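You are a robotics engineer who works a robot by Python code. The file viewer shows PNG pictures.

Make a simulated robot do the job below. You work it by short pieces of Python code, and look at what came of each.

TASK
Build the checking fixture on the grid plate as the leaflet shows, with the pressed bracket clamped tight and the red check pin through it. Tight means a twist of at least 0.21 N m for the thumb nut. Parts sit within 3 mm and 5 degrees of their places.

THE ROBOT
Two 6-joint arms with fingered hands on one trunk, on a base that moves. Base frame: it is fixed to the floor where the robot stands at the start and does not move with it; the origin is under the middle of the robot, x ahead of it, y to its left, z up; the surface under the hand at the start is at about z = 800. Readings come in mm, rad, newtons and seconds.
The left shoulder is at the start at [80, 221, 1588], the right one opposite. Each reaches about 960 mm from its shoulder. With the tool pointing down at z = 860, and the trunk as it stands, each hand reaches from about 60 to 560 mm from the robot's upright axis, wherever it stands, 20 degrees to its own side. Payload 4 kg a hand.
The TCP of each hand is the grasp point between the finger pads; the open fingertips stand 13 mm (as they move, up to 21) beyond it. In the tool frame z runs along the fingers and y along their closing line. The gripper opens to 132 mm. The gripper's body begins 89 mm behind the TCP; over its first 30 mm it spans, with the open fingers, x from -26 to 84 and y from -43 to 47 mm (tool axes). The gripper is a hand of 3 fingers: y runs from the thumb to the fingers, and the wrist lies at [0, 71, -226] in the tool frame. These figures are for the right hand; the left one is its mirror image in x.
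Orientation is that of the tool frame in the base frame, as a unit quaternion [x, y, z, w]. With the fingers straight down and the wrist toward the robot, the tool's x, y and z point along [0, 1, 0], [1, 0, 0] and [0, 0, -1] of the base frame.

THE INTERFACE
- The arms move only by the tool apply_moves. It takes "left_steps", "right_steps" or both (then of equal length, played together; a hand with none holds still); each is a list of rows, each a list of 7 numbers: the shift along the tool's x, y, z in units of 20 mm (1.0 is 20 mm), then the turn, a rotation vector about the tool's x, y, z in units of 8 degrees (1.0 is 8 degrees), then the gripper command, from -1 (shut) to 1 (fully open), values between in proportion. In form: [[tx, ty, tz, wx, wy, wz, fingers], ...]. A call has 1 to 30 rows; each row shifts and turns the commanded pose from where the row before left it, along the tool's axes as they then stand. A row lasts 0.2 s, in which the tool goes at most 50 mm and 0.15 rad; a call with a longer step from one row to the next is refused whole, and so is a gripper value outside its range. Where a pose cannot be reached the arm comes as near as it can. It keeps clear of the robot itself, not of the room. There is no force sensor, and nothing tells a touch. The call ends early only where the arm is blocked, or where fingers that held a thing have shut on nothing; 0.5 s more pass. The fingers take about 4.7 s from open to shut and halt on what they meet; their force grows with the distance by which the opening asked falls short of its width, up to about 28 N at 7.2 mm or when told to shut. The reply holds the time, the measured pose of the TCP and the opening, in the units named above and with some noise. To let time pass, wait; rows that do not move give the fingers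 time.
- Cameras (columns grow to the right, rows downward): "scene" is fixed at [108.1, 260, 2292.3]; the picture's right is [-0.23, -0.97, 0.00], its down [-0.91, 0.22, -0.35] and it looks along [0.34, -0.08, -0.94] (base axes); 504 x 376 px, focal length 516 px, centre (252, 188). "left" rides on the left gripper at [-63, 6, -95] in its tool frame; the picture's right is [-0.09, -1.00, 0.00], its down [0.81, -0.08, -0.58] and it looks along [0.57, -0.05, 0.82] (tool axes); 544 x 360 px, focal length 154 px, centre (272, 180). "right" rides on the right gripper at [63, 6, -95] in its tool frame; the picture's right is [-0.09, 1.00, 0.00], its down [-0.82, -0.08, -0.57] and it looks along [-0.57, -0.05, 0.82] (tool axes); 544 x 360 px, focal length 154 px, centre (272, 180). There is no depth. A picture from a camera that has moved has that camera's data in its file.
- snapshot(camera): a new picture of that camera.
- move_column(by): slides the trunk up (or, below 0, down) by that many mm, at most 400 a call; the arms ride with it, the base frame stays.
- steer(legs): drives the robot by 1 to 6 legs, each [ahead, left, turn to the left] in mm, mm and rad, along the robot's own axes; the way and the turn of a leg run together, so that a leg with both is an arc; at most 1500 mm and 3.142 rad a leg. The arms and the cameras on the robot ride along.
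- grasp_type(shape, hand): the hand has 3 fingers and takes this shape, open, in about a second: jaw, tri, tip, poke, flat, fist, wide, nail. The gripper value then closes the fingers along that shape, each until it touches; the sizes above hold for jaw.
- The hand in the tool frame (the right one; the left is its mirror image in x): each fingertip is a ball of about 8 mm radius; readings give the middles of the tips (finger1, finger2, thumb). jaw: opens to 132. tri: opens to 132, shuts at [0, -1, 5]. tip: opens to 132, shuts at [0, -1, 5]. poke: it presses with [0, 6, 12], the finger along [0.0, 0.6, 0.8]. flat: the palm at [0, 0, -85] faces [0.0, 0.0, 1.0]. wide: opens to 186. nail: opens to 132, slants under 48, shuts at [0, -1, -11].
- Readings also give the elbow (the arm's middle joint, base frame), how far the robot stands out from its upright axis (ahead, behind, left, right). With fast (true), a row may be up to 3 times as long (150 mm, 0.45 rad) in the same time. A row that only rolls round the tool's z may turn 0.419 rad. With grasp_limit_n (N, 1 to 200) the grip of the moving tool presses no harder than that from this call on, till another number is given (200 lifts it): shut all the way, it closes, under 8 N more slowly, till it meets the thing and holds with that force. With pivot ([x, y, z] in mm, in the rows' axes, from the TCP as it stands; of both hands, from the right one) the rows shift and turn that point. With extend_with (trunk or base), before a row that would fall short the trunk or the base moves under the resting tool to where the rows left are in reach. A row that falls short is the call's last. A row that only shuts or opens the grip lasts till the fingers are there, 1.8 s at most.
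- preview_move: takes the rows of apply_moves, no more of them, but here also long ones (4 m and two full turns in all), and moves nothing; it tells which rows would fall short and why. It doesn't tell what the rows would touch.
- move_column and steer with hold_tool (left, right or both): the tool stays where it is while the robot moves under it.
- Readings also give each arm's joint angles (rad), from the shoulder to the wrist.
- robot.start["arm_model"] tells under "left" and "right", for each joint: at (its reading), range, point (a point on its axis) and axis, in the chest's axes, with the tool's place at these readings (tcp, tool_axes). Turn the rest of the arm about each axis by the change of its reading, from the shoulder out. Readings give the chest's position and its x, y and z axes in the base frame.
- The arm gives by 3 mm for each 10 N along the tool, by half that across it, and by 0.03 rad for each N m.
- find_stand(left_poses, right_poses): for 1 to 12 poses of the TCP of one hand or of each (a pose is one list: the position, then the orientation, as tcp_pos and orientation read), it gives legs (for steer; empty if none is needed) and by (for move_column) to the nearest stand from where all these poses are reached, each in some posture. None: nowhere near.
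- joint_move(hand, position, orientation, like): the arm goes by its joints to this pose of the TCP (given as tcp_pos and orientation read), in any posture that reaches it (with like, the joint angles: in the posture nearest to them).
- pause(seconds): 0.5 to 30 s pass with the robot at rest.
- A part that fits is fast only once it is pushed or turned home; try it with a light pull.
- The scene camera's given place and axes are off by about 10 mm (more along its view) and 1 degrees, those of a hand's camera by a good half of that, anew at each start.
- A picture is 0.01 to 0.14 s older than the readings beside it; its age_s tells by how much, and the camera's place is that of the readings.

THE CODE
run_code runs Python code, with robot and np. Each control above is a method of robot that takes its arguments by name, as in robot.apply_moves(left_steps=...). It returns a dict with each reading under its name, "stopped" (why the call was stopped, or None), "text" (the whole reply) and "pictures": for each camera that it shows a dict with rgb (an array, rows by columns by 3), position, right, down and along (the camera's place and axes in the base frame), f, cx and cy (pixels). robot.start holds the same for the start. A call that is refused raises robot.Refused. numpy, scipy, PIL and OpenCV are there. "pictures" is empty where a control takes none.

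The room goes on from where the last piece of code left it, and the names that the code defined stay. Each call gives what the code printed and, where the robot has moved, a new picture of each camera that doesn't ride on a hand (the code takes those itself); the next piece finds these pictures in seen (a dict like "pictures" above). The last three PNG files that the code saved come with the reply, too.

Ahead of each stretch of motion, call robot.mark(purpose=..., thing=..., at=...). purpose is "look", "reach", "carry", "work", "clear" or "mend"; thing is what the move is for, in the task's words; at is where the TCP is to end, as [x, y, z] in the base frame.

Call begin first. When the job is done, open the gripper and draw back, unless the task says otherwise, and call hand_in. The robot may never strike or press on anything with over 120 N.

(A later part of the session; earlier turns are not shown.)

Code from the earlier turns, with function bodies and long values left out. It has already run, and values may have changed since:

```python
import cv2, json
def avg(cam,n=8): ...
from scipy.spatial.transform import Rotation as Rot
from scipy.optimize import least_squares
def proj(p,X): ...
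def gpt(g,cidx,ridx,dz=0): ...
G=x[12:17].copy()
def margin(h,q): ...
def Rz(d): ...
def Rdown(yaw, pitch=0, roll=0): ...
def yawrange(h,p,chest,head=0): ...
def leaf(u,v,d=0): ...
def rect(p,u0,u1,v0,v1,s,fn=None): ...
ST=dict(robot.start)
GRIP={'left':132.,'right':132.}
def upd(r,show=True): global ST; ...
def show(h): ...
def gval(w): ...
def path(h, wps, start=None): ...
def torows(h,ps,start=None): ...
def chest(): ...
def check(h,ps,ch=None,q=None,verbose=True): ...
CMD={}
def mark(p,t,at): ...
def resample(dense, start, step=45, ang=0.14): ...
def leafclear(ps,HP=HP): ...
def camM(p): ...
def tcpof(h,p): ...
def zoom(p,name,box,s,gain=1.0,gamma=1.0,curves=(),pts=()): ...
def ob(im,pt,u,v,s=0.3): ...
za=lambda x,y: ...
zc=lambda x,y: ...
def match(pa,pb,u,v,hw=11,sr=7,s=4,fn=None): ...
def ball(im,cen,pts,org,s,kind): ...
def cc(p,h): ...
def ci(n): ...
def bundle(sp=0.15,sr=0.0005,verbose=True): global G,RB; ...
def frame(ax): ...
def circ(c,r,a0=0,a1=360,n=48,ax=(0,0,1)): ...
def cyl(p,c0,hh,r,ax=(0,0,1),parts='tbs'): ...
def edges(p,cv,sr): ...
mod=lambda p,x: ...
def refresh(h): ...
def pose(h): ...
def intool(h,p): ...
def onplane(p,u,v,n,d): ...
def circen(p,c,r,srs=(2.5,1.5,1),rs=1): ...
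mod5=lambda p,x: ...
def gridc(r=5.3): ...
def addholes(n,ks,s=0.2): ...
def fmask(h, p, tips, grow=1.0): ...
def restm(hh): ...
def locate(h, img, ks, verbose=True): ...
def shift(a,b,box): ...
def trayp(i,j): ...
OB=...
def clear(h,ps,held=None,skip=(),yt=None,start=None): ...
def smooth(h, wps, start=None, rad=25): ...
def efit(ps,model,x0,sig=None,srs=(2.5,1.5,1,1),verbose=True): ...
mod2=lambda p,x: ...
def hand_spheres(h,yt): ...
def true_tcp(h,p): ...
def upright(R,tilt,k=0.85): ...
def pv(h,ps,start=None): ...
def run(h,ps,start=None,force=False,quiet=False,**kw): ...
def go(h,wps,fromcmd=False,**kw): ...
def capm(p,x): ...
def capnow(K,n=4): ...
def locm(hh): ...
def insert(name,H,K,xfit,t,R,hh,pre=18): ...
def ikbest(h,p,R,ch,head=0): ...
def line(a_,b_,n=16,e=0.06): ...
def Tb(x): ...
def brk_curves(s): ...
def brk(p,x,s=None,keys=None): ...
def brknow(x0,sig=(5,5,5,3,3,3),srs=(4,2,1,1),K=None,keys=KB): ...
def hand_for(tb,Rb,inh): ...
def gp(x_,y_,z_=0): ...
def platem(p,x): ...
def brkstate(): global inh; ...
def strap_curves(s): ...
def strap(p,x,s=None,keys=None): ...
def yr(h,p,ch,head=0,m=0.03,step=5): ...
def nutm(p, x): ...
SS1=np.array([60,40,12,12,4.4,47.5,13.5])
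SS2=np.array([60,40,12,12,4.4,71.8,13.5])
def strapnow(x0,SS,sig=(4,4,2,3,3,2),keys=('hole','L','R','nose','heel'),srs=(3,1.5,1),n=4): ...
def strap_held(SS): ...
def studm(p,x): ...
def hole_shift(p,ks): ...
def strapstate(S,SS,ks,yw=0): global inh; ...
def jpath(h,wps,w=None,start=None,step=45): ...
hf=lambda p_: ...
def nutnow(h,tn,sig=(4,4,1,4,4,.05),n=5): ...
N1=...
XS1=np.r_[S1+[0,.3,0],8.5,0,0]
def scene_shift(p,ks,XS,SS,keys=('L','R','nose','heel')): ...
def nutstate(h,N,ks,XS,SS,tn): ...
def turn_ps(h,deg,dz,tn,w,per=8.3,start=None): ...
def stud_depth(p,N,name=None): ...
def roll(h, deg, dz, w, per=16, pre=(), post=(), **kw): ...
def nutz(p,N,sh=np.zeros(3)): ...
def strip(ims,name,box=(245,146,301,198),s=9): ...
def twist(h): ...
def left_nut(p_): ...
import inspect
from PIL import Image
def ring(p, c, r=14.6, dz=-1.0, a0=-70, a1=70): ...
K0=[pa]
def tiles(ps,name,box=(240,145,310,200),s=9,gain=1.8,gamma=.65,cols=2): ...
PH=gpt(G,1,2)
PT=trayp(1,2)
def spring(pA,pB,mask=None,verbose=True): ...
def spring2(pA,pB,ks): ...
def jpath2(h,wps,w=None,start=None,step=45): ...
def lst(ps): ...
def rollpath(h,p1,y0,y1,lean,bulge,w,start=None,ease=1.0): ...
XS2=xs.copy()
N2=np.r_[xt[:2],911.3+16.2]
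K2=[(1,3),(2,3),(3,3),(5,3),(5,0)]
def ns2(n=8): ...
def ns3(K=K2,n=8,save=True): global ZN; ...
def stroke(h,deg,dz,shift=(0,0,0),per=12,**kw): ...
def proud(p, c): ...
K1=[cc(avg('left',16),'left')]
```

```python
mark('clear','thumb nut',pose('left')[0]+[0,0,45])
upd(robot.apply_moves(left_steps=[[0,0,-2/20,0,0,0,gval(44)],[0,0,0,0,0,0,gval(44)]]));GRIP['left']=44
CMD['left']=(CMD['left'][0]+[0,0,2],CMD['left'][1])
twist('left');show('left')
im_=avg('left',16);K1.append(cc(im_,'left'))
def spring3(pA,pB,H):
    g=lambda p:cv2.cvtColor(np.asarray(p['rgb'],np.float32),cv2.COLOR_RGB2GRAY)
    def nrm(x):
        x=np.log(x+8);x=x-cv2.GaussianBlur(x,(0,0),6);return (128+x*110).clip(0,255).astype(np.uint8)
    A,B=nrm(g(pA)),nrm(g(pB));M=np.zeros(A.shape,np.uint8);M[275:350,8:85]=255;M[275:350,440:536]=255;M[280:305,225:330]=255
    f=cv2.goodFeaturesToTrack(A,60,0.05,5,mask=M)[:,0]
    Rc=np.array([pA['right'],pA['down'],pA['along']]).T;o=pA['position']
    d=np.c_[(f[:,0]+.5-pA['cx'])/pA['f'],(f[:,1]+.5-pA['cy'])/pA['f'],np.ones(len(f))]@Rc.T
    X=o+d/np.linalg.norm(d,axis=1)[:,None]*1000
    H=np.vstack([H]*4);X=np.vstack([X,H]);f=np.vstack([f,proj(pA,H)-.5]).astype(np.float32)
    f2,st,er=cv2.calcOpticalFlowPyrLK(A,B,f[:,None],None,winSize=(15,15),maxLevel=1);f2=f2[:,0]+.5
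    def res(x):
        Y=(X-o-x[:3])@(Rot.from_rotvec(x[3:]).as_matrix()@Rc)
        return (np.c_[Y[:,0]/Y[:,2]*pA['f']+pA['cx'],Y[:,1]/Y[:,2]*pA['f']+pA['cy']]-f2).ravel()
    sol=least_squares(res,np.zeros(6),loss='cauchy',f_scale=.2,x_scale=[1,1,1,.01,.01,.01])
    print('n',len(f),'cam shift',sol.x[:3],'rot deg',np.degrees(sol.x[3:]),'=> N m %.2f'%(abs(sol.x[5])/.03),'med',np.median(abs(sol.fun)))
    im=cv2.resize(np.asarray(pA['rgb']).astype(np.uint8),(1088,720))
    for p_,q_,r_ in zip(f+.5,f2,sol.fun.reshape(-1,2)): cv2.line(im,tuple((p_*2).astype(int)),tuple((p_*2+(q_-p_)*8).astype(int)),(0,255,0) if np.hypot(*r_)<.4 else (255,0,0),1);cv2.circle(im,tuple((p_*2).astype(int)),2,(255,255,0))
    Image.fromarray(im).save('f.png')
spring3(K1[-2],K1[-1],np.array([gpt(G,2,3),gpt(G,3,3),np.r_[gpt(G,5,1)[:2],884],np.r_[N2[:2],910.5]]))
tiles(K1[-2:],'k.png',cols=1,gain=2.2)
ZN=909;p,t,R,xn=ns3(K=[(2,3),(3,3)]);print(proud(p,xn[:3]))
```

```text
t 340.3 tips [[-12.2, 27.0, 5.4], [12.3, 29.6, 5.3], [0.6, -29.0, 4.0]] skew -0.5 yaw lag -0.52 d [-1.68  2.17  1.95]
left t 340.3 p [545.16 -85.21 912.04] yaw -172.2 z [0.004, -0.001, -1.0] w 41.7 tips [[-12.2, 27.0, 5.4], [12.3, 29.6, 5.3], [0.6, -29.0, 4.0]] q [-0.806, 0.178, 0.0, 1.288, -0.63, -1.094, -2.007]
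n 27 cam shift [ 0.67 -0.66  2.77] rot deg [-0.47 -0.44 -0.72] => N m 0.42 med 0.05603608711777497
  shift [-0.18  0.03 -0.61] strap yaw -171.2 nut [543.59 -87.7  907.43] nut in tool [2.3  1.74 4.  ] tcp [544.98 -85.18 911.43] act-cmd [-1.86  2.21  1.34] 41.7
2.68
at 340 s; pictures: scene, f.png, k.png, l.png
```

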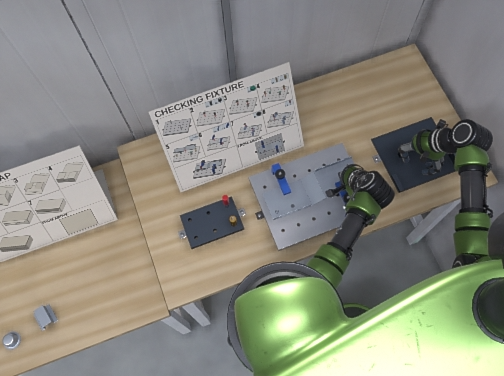

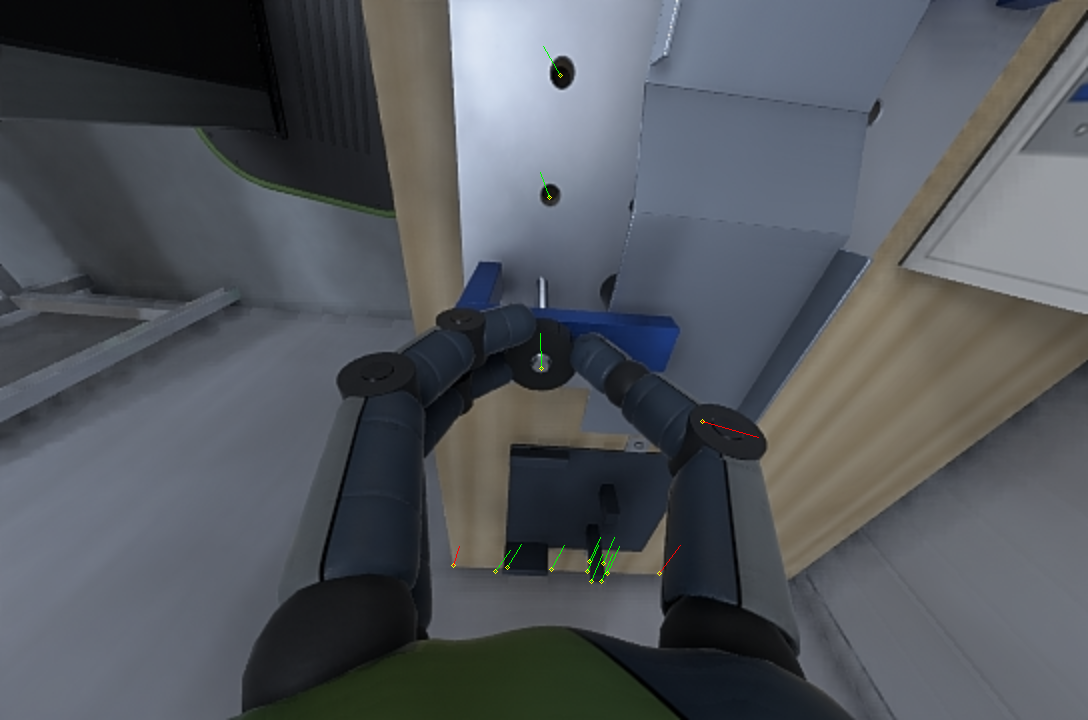

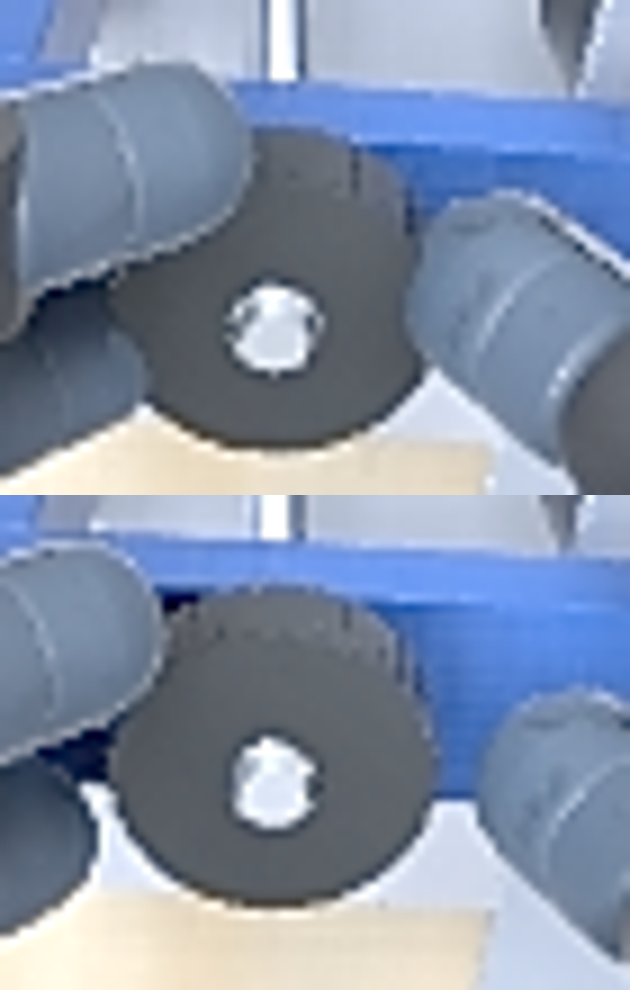

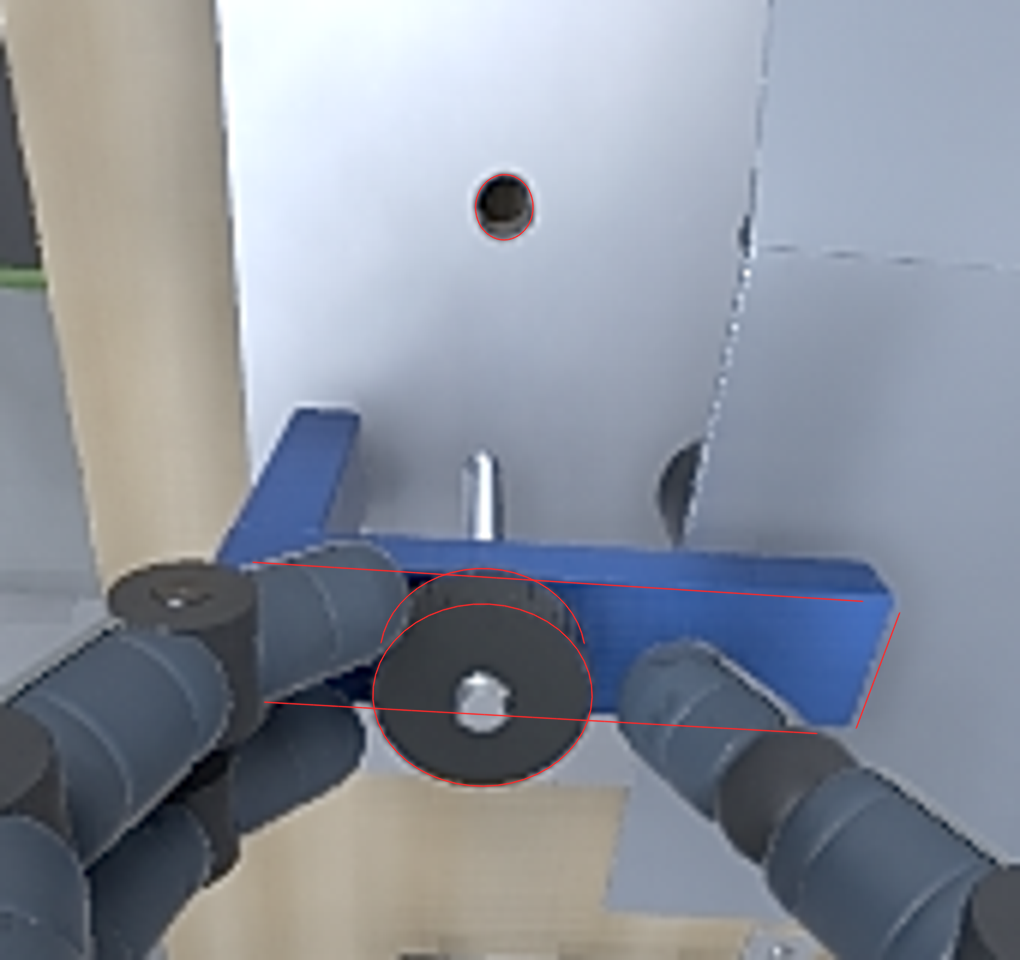

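```python
OB['nut2']=(N2[0],N2[1],892,909,15.5);OB['nut1']=(N1[0],N1[1],868,885,15.5)
c1,C1=chest()
print(yr('left',np.r_[PT[:2],880],c1),yr('left',np.r_[PT[:2],975],c1),yr('left',np.r_[PH[:2],975],c1),yr('left',np.r_[PH[:2],888],c1))
RP=Rdown(-128);pre=np.r_[PT[:2],922]
t,R=pose('left')
ps=smooth('left',[(t+[0,0,42],Rdown(-169),44,22),(np.r_[PT[:2],955],RP,44,45),(pre,RP,44,20)],rad=22)
clear('left',ps)
mark('reach','red check pin',np.r_[PT[:2],880])
run('left',ps)
imA=avg('left',12);pA=cc(imA,'left')
def pinm(p,x,keys='thbs'):
    # x: top centre (3), tilt (2), handle radius, handle length, shank radius, shank length
    ax=np.array([x[3]/57.3,x[4]/57.3,1]);ax/=np.linalg.norm(ax)
    return cyl(p,x[:3]-ax*x[6],x[6],x[5],ax)+cyl(p,x[:3]-ax*(x[6]+x[8]),x[8]-17,x[7],ax)
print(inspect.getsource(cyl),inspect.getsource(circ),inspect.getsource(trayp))
zoom(pA,'l.png',(170,30,380,220),5,gain=1.2,gamma=0.7,curves=pinm(pA,np.r_[PT[:2],894.5,0,0,9,48,5,28]))
```

```text
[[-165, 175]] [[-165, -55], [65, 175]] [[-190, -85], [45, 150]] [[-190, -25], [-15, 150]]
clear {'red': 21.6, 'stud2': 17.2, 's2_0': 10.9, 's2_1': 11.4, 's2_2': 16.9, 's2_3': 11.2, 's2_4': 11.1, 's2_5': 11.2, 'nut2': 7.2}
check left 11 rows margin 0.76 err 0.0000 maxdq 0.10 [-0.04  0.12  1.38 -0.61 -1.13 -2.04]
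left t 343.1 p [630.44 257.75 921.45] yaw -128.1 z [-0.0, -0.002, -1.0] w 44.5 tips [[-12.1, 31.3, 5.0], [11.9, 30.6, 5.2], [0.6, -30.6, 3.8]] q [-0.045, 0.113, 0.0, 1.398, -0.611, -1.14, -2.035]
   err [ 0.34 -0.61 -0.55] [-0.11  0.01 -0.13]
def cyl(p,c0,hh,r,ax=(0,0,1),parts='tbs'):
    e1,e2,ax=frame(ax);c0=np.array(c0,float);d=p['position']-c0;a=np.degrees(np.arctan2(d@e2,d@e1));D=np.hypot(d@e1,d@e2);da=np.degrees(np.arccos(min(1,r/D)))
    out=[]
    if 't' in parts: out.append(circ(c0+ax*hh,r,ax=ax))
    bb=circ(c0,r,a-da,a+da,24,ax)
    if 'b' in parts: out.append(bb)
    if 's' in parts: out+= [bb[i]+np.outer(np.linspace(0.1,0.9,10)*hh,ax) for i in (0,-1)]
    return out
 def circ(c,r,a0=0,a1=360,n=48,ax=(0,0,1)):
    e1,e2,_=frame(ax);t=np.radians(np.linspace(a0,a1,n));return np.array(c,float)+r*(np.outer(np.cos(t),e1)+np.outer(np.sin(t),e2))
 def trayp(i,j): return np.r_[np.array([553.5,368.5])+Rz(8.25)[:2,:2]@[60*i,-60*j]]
at 343 s; pictures: scene, l.png
```

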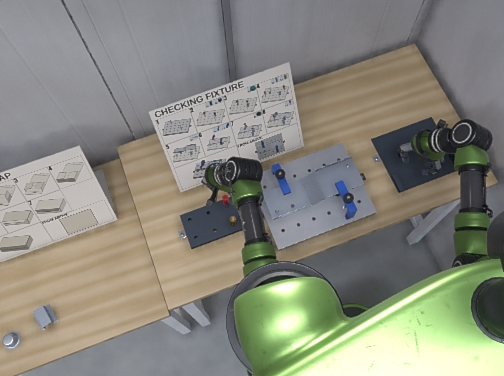

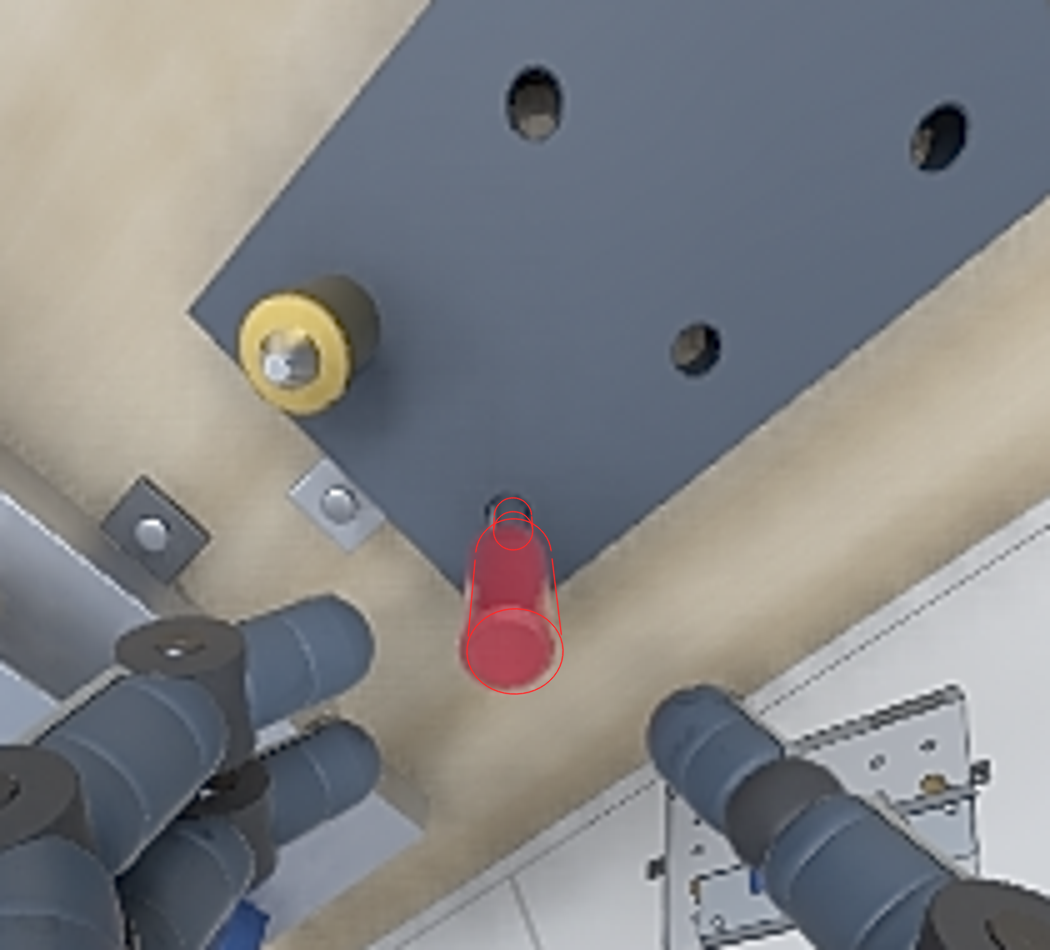

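```python
def tloc(p,ks):
    x=efit([p],lambda p,x:[circ(np.r_[trayp(*k),818]+x[:3],x[3],n=28) for k in ks],[0,0,0,5.3],[3,3,1,.5],srs=(2.5,1.5,1,1))
    q=dict(p);q['position']=p['position']-x[:3];return q,x[:3]
qA,shA=tloc(pA,[(0,1),(1,1),(1,0)])
qB,shB=tloc(K0[3],[(0,1),(1,1),(1,0)])
def pinh(p,x):
    ax=np.array([x[3]/57.3,x[4]/57.3,1]);ax/=np.linalg.norm(ax)
    return cyl(p,x[:3]-ax*x[6],x[6],x[5],ax)
def pint(p,x):
    b=np.r_[PT[:2],818];ax=np.array([x[0]/57.3,x[1]/57.3,1]);ax/=np.linalg.norm(ax)
    return pinh(p,np.r_[b+ax*x[2],x[:2],x[3:5]])+cyl(p,b,17,x[5],ax,'s')
xp=efit([qA,qB],pint,[0,0,76.5,9,46,5],[2,2,3,.5,4,.3],srs=(3,2,1,1))
zoom(qA,'a.png',(240,115,305,180),10,gain=1.2,gamma=0.7,curves=pint(qA,xp))
zoom(qB,'b.png',(15,140,145,240),7,gain=1.2,gamma=0.7,curves=pint(qB,xp))
```

```text
fit [-0.89 -1.09 -0.96  5.8 ] sd [0.06 0.07 0.26 0.04] n 84 med 0.12
fit [-0.29 -0.17 -0.45  5.26] sd [0.23 0.43 0.28 0.05] n 84 med 0.13
fit [ 0.14  0.08 76.27  8.9  42.4   4.86] sd [0.04 0.04 0.05 0.03 0.1  0.07] n 211 med 0.18
at 343 s; pictures: a.png, b.png
```

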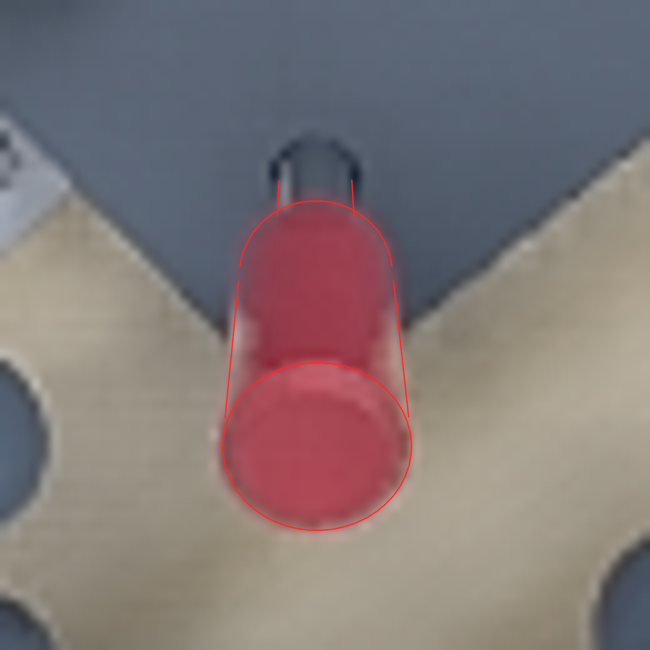

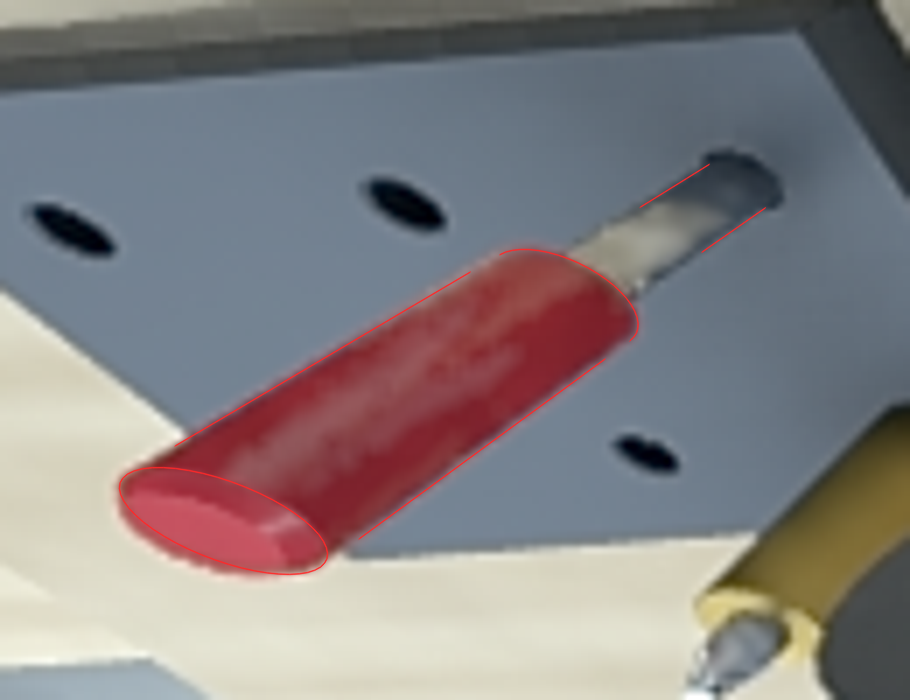

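```python
HL,RH=42.4,8.9
t,R=tcpof('left',imA);t=t-shA
tg=np.array([0.2,2.0,0]);g_=np.r_[PT[:2]+[0.15,0.1],881]-RP@tg
CMD['left']=(t,R);print(t,g_)
ps=path('left',[(g_+[0,0,8],RP,36,14),(g_,RP,36,8)],CMD['left']);clear('left',ps)
run('left',ps,CMD['left'])
imC=avg('left',10);qC,shC=tloc(cc(imC,'left'),[(0,1),(1,1),(1,0)]);t,R=tcpof('left',imC);t=t-shC
qC['mask']=fmask('left',imC,ST['left_fingertips'])
xh=efit([qC],pinh,np.r_[PT[:2],894.3,0,0,RH,HL],[2,2,.5,.5,.5,.2,.5],srs=(2,1,1))
print('tcp',t,'pin in tool',R.T@(np.r_[xh[:2],t[2]-4.5]-t),R.T@(np.r_[PT[:2],t[2]-4.5]-t))
zoom(qC,'a.png',(220,110,330,220),8,gain=1.2,gamma=0.7,curves=pinh(qC,xh))
```

```text
[631.32 258.84 922.41] [631.32 260.15 881.  ]
clear {'locM': 13.3, 'red': 9.6}
check left 4 rows margin 0.90 err 0.0000 maxdq 0.05 [-0.04  0.15  1.23 -0.65 -1.03 -1.95]
left t 345.2 p [629.7  259.31 882.42] yaw -128.1 z [-0.001, 0.007, -1.0] w 36.7 tips [[-12.4, 26.0, 4.6], [11.6, 25.9, 6.3], [-0.3, -27.1, 3.9]] q [-0.049, 0.138, 0.0, 1.246, -0.661, -1.04, -1.946]
   err [-1.62 -0.84  1.42] [ 0.4   0.05 -0.1 ]
fit [-1.22 -0.19 -0.28  5.78] sd [0.05 0.06 0.18 0.03] n 84 med 0.17
fit [630.33 257.87 894.53   0.1   -0.13   9.01  42.69] sd [0.3  0.2  0.46 0.24 0.18 0.06 0.4 ] n 92 med 0.13
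tcp [630.92 259.5  882.7 ] pin in tool [0.57 1.67 4.49] [0.08 1.44 4.49]
at 345 s; pictures: scene, a.png
```

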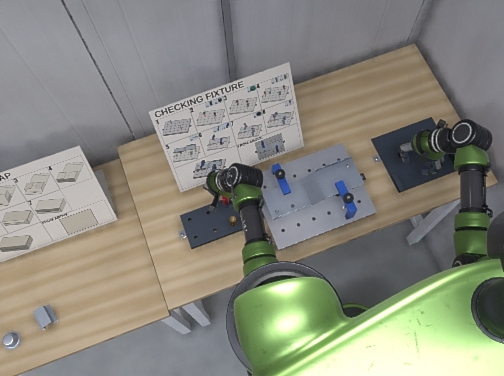

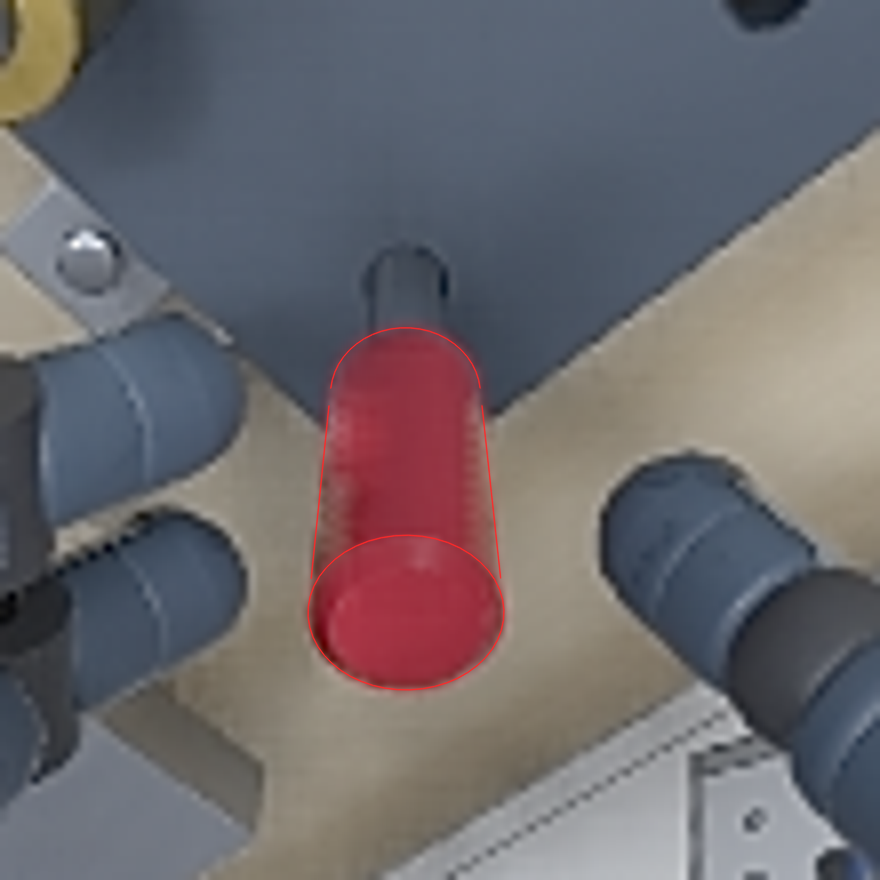

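```python
upd(robot.apply_moves(left_steps=[[0,0,0,0,0,0,-1],[0,0,0,0,0,0,-1]],grasp_limit_n=10));GRIP['left']=0;show('left')
imD=avg('left',8);qD,shD=tloc(cc(imD,'left'),[(0,1),(1,1),(1,0)]);t,R=tcpof('left',imD);t=t-shD
qD['mask']=fmask('left',imD,ST['left_fingertips'])
xh=efit([qD],pinh,np.r_[PT[:2],894.4,0,0,9,42.6],[2,2,.5,3,3,.05,.1],srs=(2,1,1));tp=R.T@(xh[:3]-t);print('top in tool',tp)
zoom(qD,'a.png',(220,110,330,220),8,gain=1.2,gamma=0.7,curves=pinh(qD,xh))
if 7<ST['left_width']<20:
    mark('carry','red check pin',np.r_[PH[:2],888])
    go('left',[(g_+[0,0,24],RP,0,8),(g_+[0,0,84],RP,0,20)],fromcmd=True)
    imE=avg('left',12);qE=cc(imE,'left');t,R=tcpof('left',imE);qE['mask']=fmask('left',imE,ST['left_fingertips'])
    xh=efit([qE],pinh,np.r_[t+R@tp,0,0,9,42.6],[2,2,1,4,4,.05,.1],srs=(3,1.5,1));print('top in tool',R.T@(xh[:3]-t))
    zoom(qE,'b.png',(220,110,330,220),8,gain=1.2,gamma=0.7,curves=pinm(qE,np.r_[xh,5,50]))
```

```text
left t 347.0 p [629.41 259.18 881.98] yaw -128.1 z [-0.002, 0.007, -1.0] w 9.9 tips [[-11.8, 15.1, 5.8], [12.6, 8.9, 4.1], [0.1, -11.7, 3.1]] q [-0.049, 0.138, 0.0, 1.246, -0.661, -1.04, -1.946]
fit [-1.23  0.04  0.1   5.73] sd [0.05 0.06 0.19 0.03] n 84 med 0.15
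fit [628.04 257.69 894.09  -0.44   0.25   8.98  42.59] sd [0.28 0.22 0.4  0.3  0.27 0.04 0.1 ] n 54 med 0.14
top in tool [ -1.22   2.69 -12.21]
check left 6 rows margin 0.77 err 0.0000 maxdq 0.07 [-0.04  0.11  1.53 -0.58 -1.24 -2.12]
left t 348.8 p [629.94 259.17 965.76] yaw -128.1 z [-0.0, 0.007, -1.0] w 9.0 tips [[-11.8, 15.1, 5.8], [12.2, 9.1, 4.6], [0.1, -11.7, 3.1]] q [-0.049, 0.098, 0.0, 1.543, -0.593, -1.248, -2.112]
   err [-1.38 -0.99  0.76] [ 0.39  0.01 -0.14]
fit [625.39 256.41 978.06  -3.24  -1.85   9.01  42.6 ] sd [0.3  0.23 0.48 0.21 0.22 0.05 0.1 ] n 69 med 0.13
top in tool [ -1.93   4.91 -12.32]
at 349 s; pictures: scene, a.png, b.png
```

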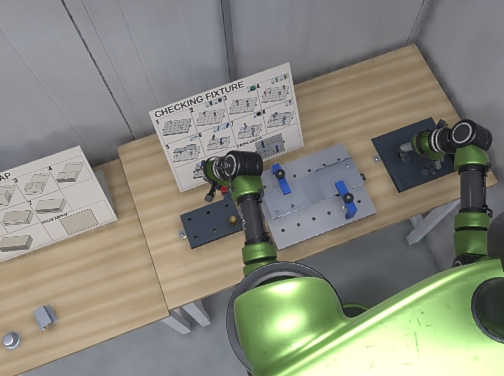

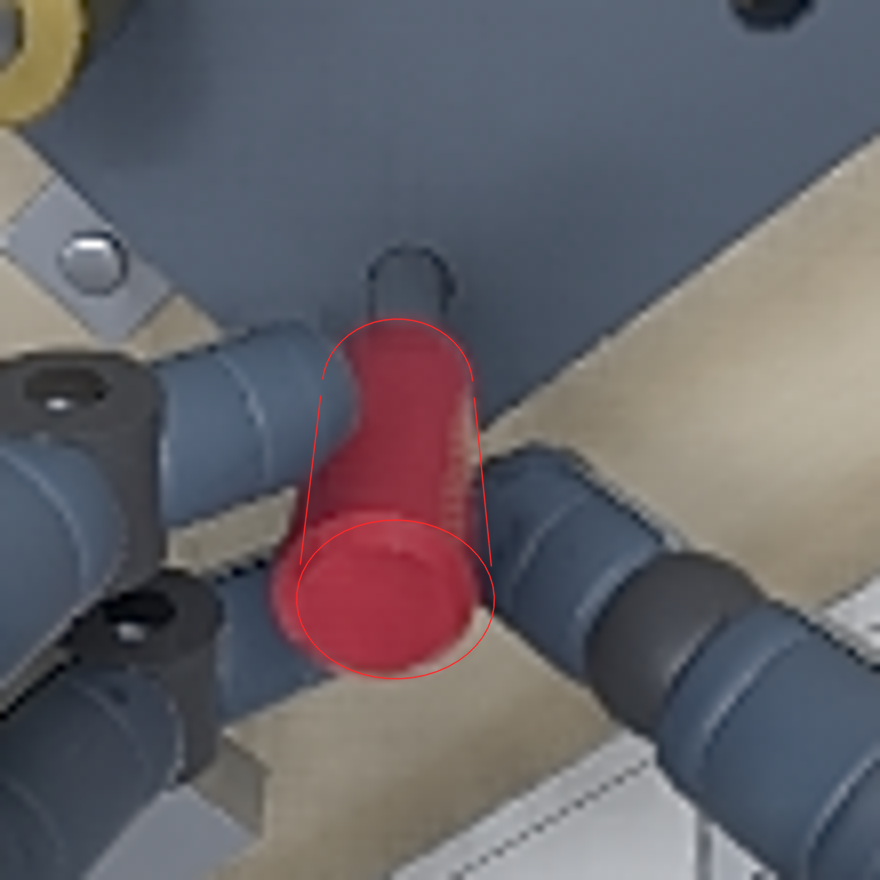

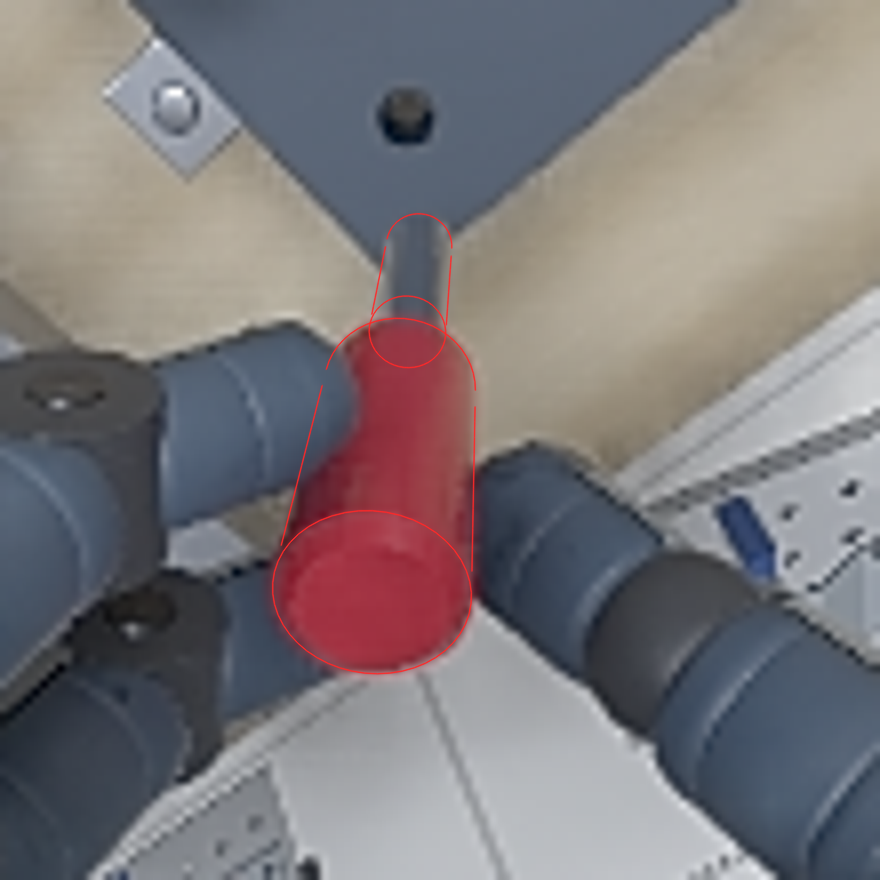

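```python
SL=50.
def pinf(p,x):
    ax=np.array([x[3]/57.3,x[4]/57.3,1]);ax/=np.linalg.norm(ax)
    return cyl(p,x[:3]-ax*42.6,42.6,9.0,ax)+cyl(p,x[:3]-ax*(42.6+SL-5),28,5.0,ax,'s')
xf=efit([qE],pinf,xh[:5],[2,2,.3,4,4],srs=(1.5,1,1))
axof=lambda x:np.array([x[3]/57.3,x[4]/57.3,1])/np.linalg.norm([x[3]/57.3,x[4]/57.3,1])
tpT=R.T@(xf[:3]-t);axT=R.T@axof(xf);tipT=tpT-axT*(42.6+SL);print(tpT,axT,tipT)
RP2=upright(R,xf[3:5],1.0);HB=np.r_[PH[:2],856.8]
c_=HB-RP2@tipT;print(c_)
held=np.array([np.r_[tpT-axT*d_,9 if d_<43 else 5] for d_ in np.arange(0,90,8)])
ps=path('left',[(c_+[0,0,33],RP2,0,30)],(t,R));clear('left',ps,held,skip=['red'],yt=13,start=(t,R))
mark('carry','red check pin',c_+[0,0,-SL])
run('left',ps,(t,R))
imF=avg('left',12);qF=cc(imF,'left');t,R=tcpof('left',imF)
zoom(qF,'l.png',(150,10,400,230),4,gain=1.1,gamma=0.8,curves=strap({},XS1,SS1,('L','R','nose','heel'))+[circ(gpt(G,i,j),5.25) for i in range(6) for j in (0,3)]+[circ(HB,5.5)])
```

```text
fit [625.33 256.56 978.19  -2.93  -1.37] sd [0.15 0.13 0.23 0.17 0.16] n 85 med 0.18
[ -2.07   4.83 -12.45] [-0.03  0.05 -1.  ] [ 0.7   0.66 80.01]
[575.55  70.02 936.69]
clear {'locS': 21.2}
check left 7 rows margin 0.45 err 0.0000 maxdq 0.07 [-0.49  0.12  1.53 -0.64 -1.56 -1.78]
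left t 350.7 p [576.59  67.92 970.83] yaw -128.0 z [-0.054, -0.016, -0.998] w 8.4 tips [[-11.8, 15.1, 5.8], [11.4, 9.6, 4.4], [0.1, -11.7, 3.1]] q [-0.501, 0.124, 0.0, 1.538, -0.646, -1.569, -1.777]
   err [ 1.03 -2.1   1.14] [0.08 0.13 0.14]
at 351 s; pictures: scene, l.png
```

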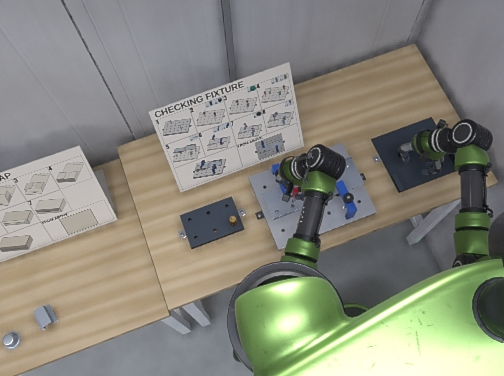

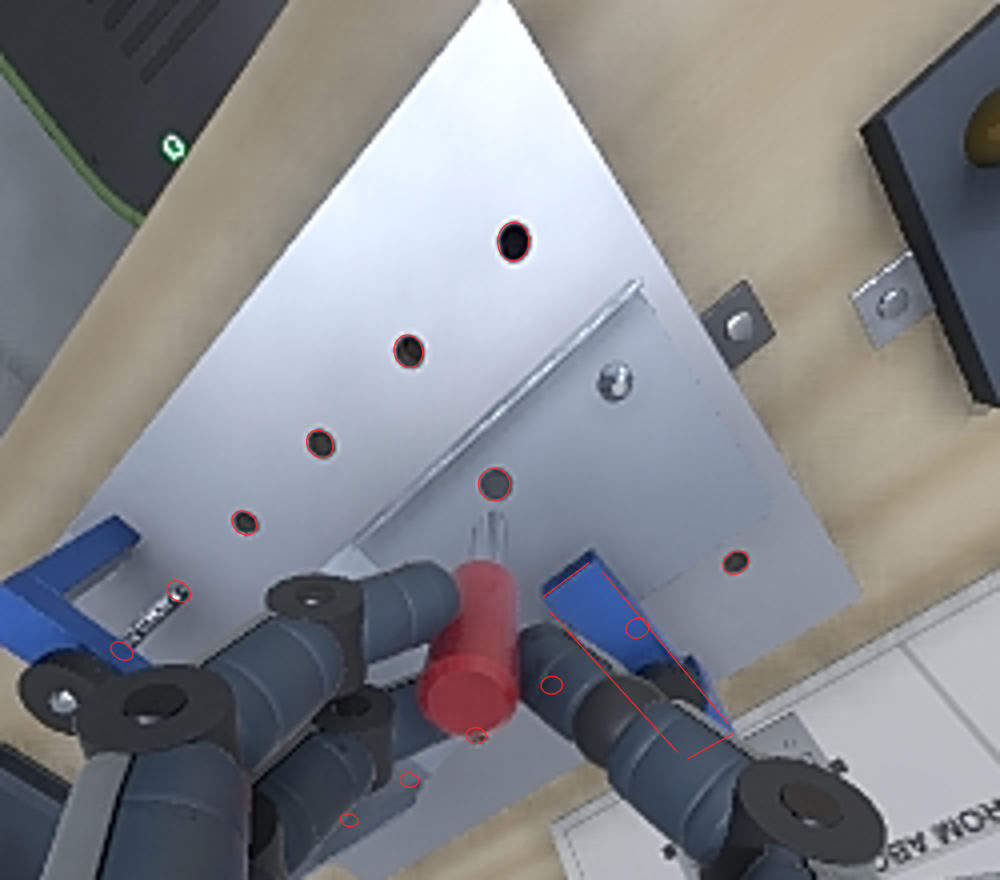

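```python
K3=[(0,3),(1,3),(2,3),(3,3),(0,0)]
qF,t,R=locate('left',imF,K3);qF['mask']=fmask('left',imF,ST['left_fingertips'])
xb=efit([dict(qF,mask=None)],lambda p,x:[circ(x[:3],x[3],n=32)],np.r_[HB,5.5],[2,2,.2,.5],srs=(1.5,1,1))
a_=R@axT
xf=efit([qF],pinf,np.r_[t+R@tpT,a_[:2]*57.3],[2,2,.3,3,3],srs=(2,1,1))
print('tip nominal',t+R@tipT-HB,'seen',xf[:3]-axof(xf)*(42.6+SL)-HB,'hole',xb[:3]-HB)
zoom(qF,'b.png',(240,115,310,205),10,gain=1.1,gamma=0.9,curves=pinf(qF,xf)+[circ(xb[:3],xb[3])],pts=[xf[:3]-axof(xf)*(42.6+SL)])
pr=cc(avg('right',10),'right');zoom(pr,'r.png',(60,200,250,350),5,gain=1.2,gamma=0.7,pts=[HB])
```

```text
pose shift [-0.42 -0.21  0.88] r 5.36
fit [571.8   67.97 856.8    5.67] sd [0.12 0.11 0.2  0.08] n 32 med 0.07
fit [572.04  65.49 984.36  -0.77   0.04] sd [0.15 0.14 0.24 0.16 0.16] n 86 med 0.18
tip nominal [ 0.44 -2.22 35.03] seen [ 1.7  -2.29 34.97] hole [0.21 0.25 0.  ]
at 351 s; pictures: b.png, r.png
```

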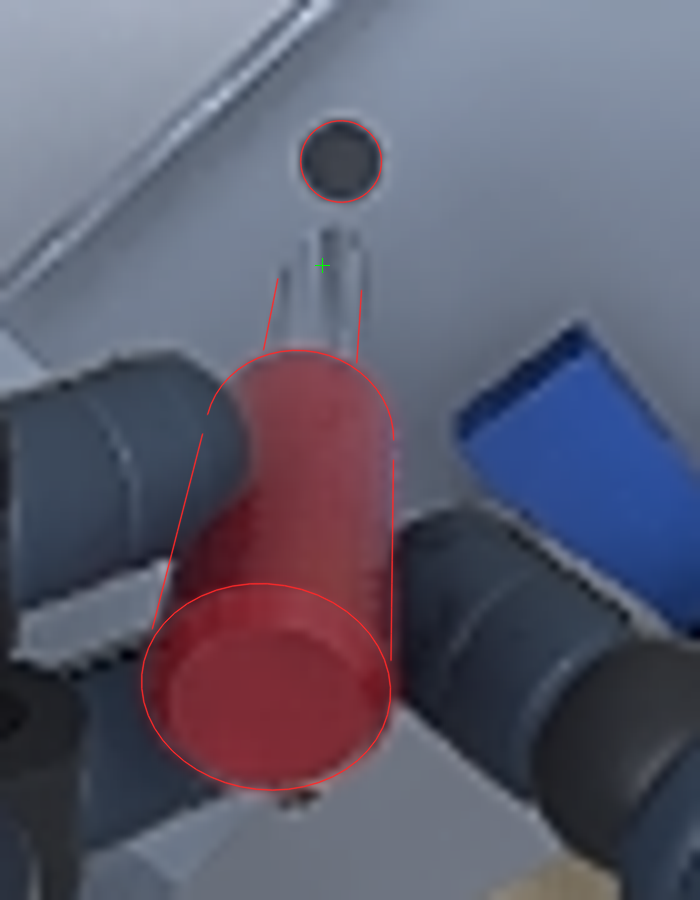

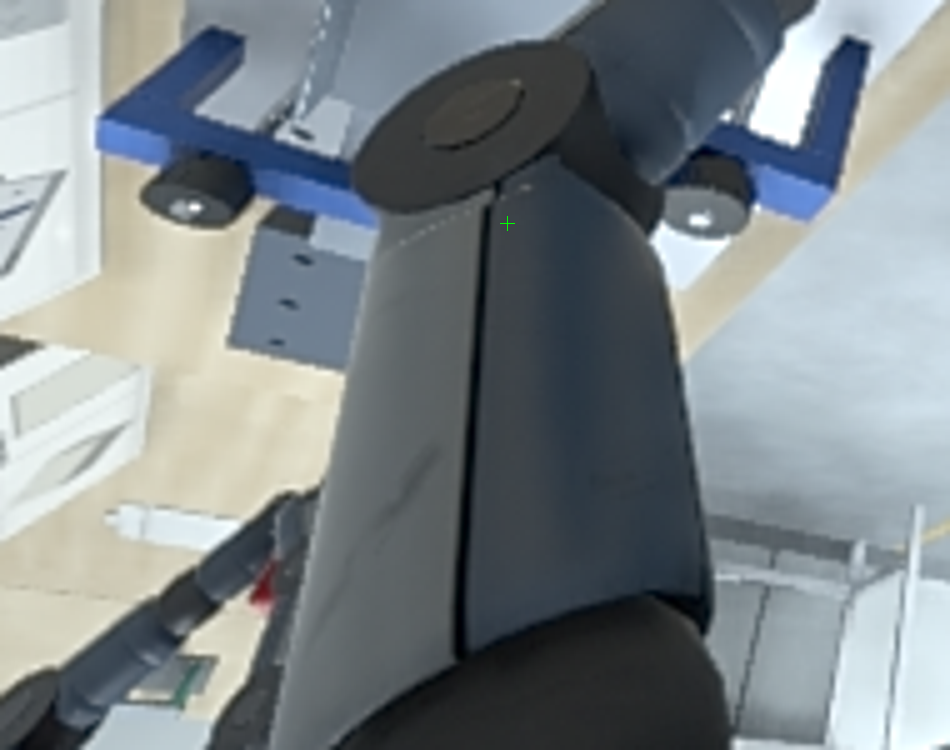

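```python
HB=np.r_[xb[:2],856.8]
tpT=0.3*tpT+0.7*(R.T@(xf[:3]-t));axT=0.3*axT+0.7*(R.T@axof(xf));axT/=np.linalg.norm(axT);tipT=tpT-axT*(42.6+SL)
RP3=upright(R,(R@axT)[:2]*57.3,1.0);c_=HB-RP3@tipT
CMD['left']=(t,R)
go('left',[(c_+[0,0,12],RP3,0,13),(c_+[0,0,4],RP3,0,5)],fromcmd=True,quiet=True)
def pinnow(n=8,shank=True):
    im_=avg('left',n);q,t,R=locate('left',im_,K3,False);q['mask']=fmask('left',im_,ST['left_fingertips']);a_=R@axT
    x=efit([q],pinf if shank else (lambda p,x:pinf(p,x)[:4]),np.r_[t+R@tpT,a_[:2]*57.3],[2,2,.3 if shank else 2,3,3],srs=(2.5,1.2,1),verbose=False)
    e=t+R@tipT-HB;s=x[:3]-axof(x)*(42.6+SL)-HB
    print('tip nominal',e,'seen',s,'top',x[:3]-HB,'tilt',x[3:5],'nom tilt',a_[:2]*57.3,'act-cmd',t-CMD['left'][0],ST['left_width'])
    zoom(q,'b.png',(225,105,325,205),9,gain=1.1,gamma=0.9,curves=pinf(q,x)+[circ(HB,5.6)],pts=[s+HB])
    return q,t,R,x,e,s
q,t,R,x,e,s=pinnow()
```

```text
tip nominal [-0.07 -0.28  4.35] seen [ 0.62 -0.33  4.2 ] top [ 0.13 -0.07 96.8 ] tilt [-0.3   0.16] nom tilt [0.14 0.07] act-cmd [ 0.12 -0.19  0.34] 8.4
at 352 s; pictures: scene, b.png
```

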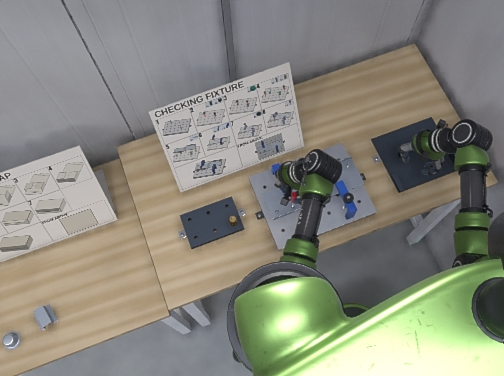

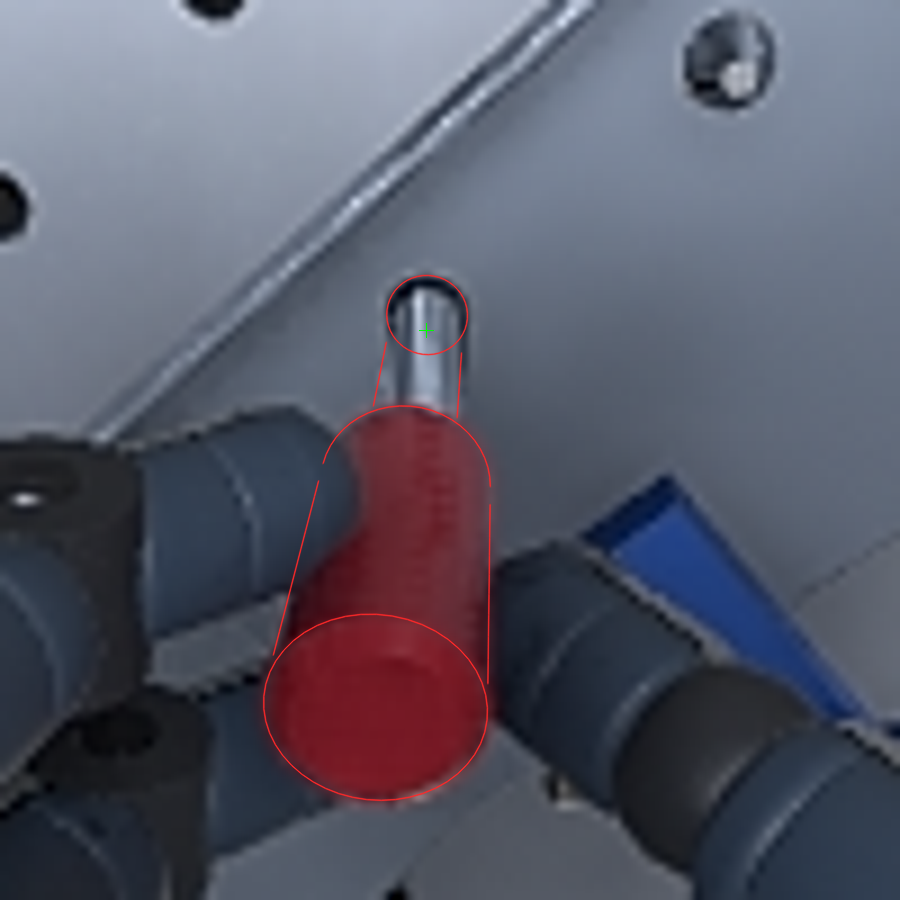

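```python
c_=c_+[-0.4,0.15,0]
mark('work','red check pin',c_+[0,0,-SL])
go('left',[(c_+[0,0,-6],RP3,0,2.5)],fromcmd=True,quiet=True)
q,t,R,x,e,s=pinnow(shank=False)
if s[2]<-4 and np.hypot(*x[3:5])<2.5:
    go('left',[(c_+[0,0,-31],RP3,0,6)],fromcmd=True,quiet=True)
    q,t,R,x,e,s=pinnow(shank=False)
```

```text
tip nominal [ 0.02  0.79 -7.12] seen [ 0.54  0.72 -7.97] top [ 1.17  1.09 84.63] tilt [0.39 0.23] nom tilt [0.19 0.18] act-cmd [ 0.7   0.88 -1.14] 9.2
tip nominal [  0.77   0.57 -31.58] seen [ -0.42  -0.24 -32.23] top [ 2.07  1.26 60.33] tilt [1.55 0.92] nom tilt [0.11 0.13] act-cmd [ 1.34  0.59 -0.6 ] 9.2
at 355 s; pictures: scene, b.png
```

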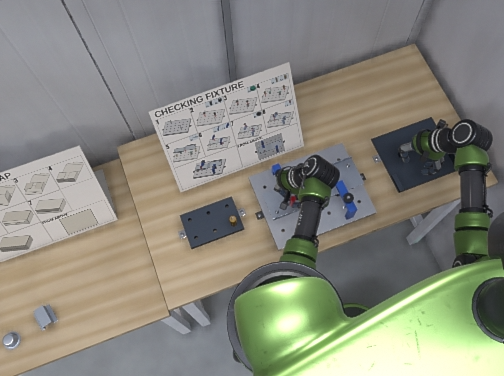

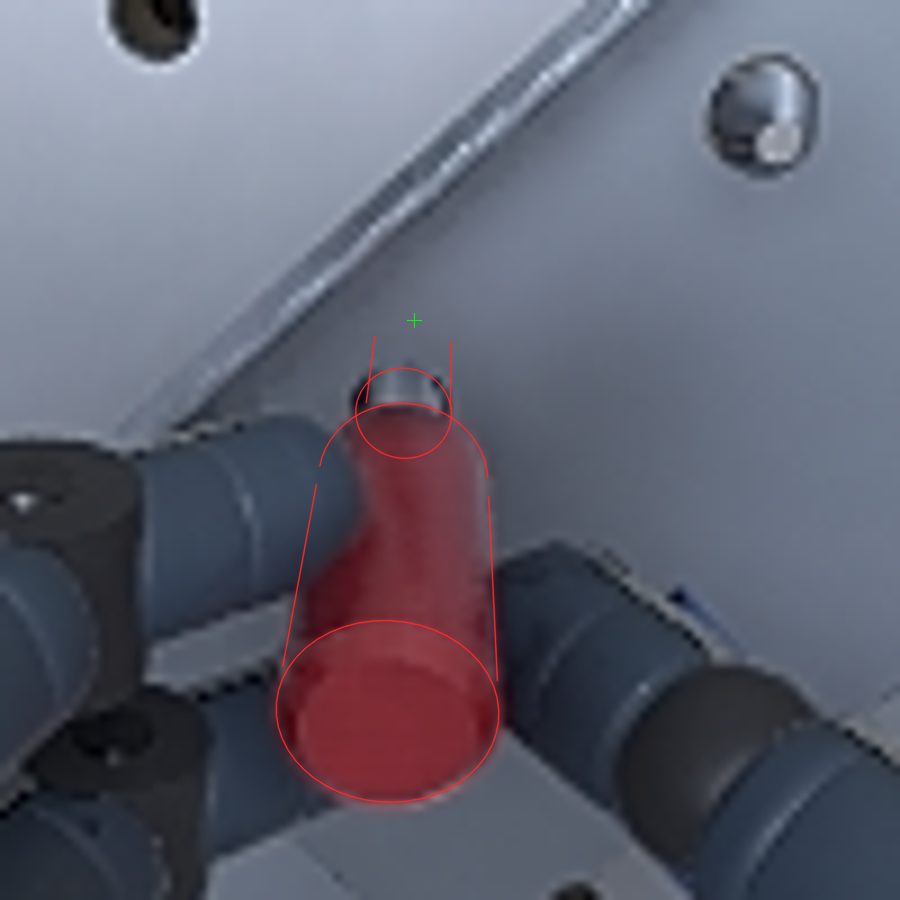

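```python
c_=c_+[-1.4,-0.8,0.5]
go('left',[(c_+[0,0,-32],RP3,0,2.5),(c_+[0,0,-33.5],RP3,0,2.5),(c_+[0,0,-42],RP3,0,2.2)],fromcmd=True,quiet=True)
q,t,R,x,e,s=pinnow(shank=False);show('left')
ps=path('left',[(c_+[0,0,-52],RP3,0,2.5)],CMD['left']);clear('left',ps,yt=13,start=CMD['left'],skip=['red'])
```

```text
tip nominal [ -0.7    0.1  -41.39] seen [  0.08   0.41 -41.6 ] top [ 0.2   0.63 51.  ] tilt [0.08 0.14] nom tilt [0.3 0.1] act-cmd [1.52 0.88 0.09] 9.2
left t 356.6 p [573.91  71.44 894.12] yaw -128.0 z [-0.068, -0.017, -0.998] w 9.2 tips [[-11.8, 15.1, 5.8], [11.4, 9.6, 4.4], [0.2, -12.6, 4.1]] q [-0.494, 0.154, 0.0, 1.278, -0.653, -1.388, -1.648]
clear {'locS': 24.0, 's1_5': 20.4}
at 357 s; pictures: scene, b.png
```

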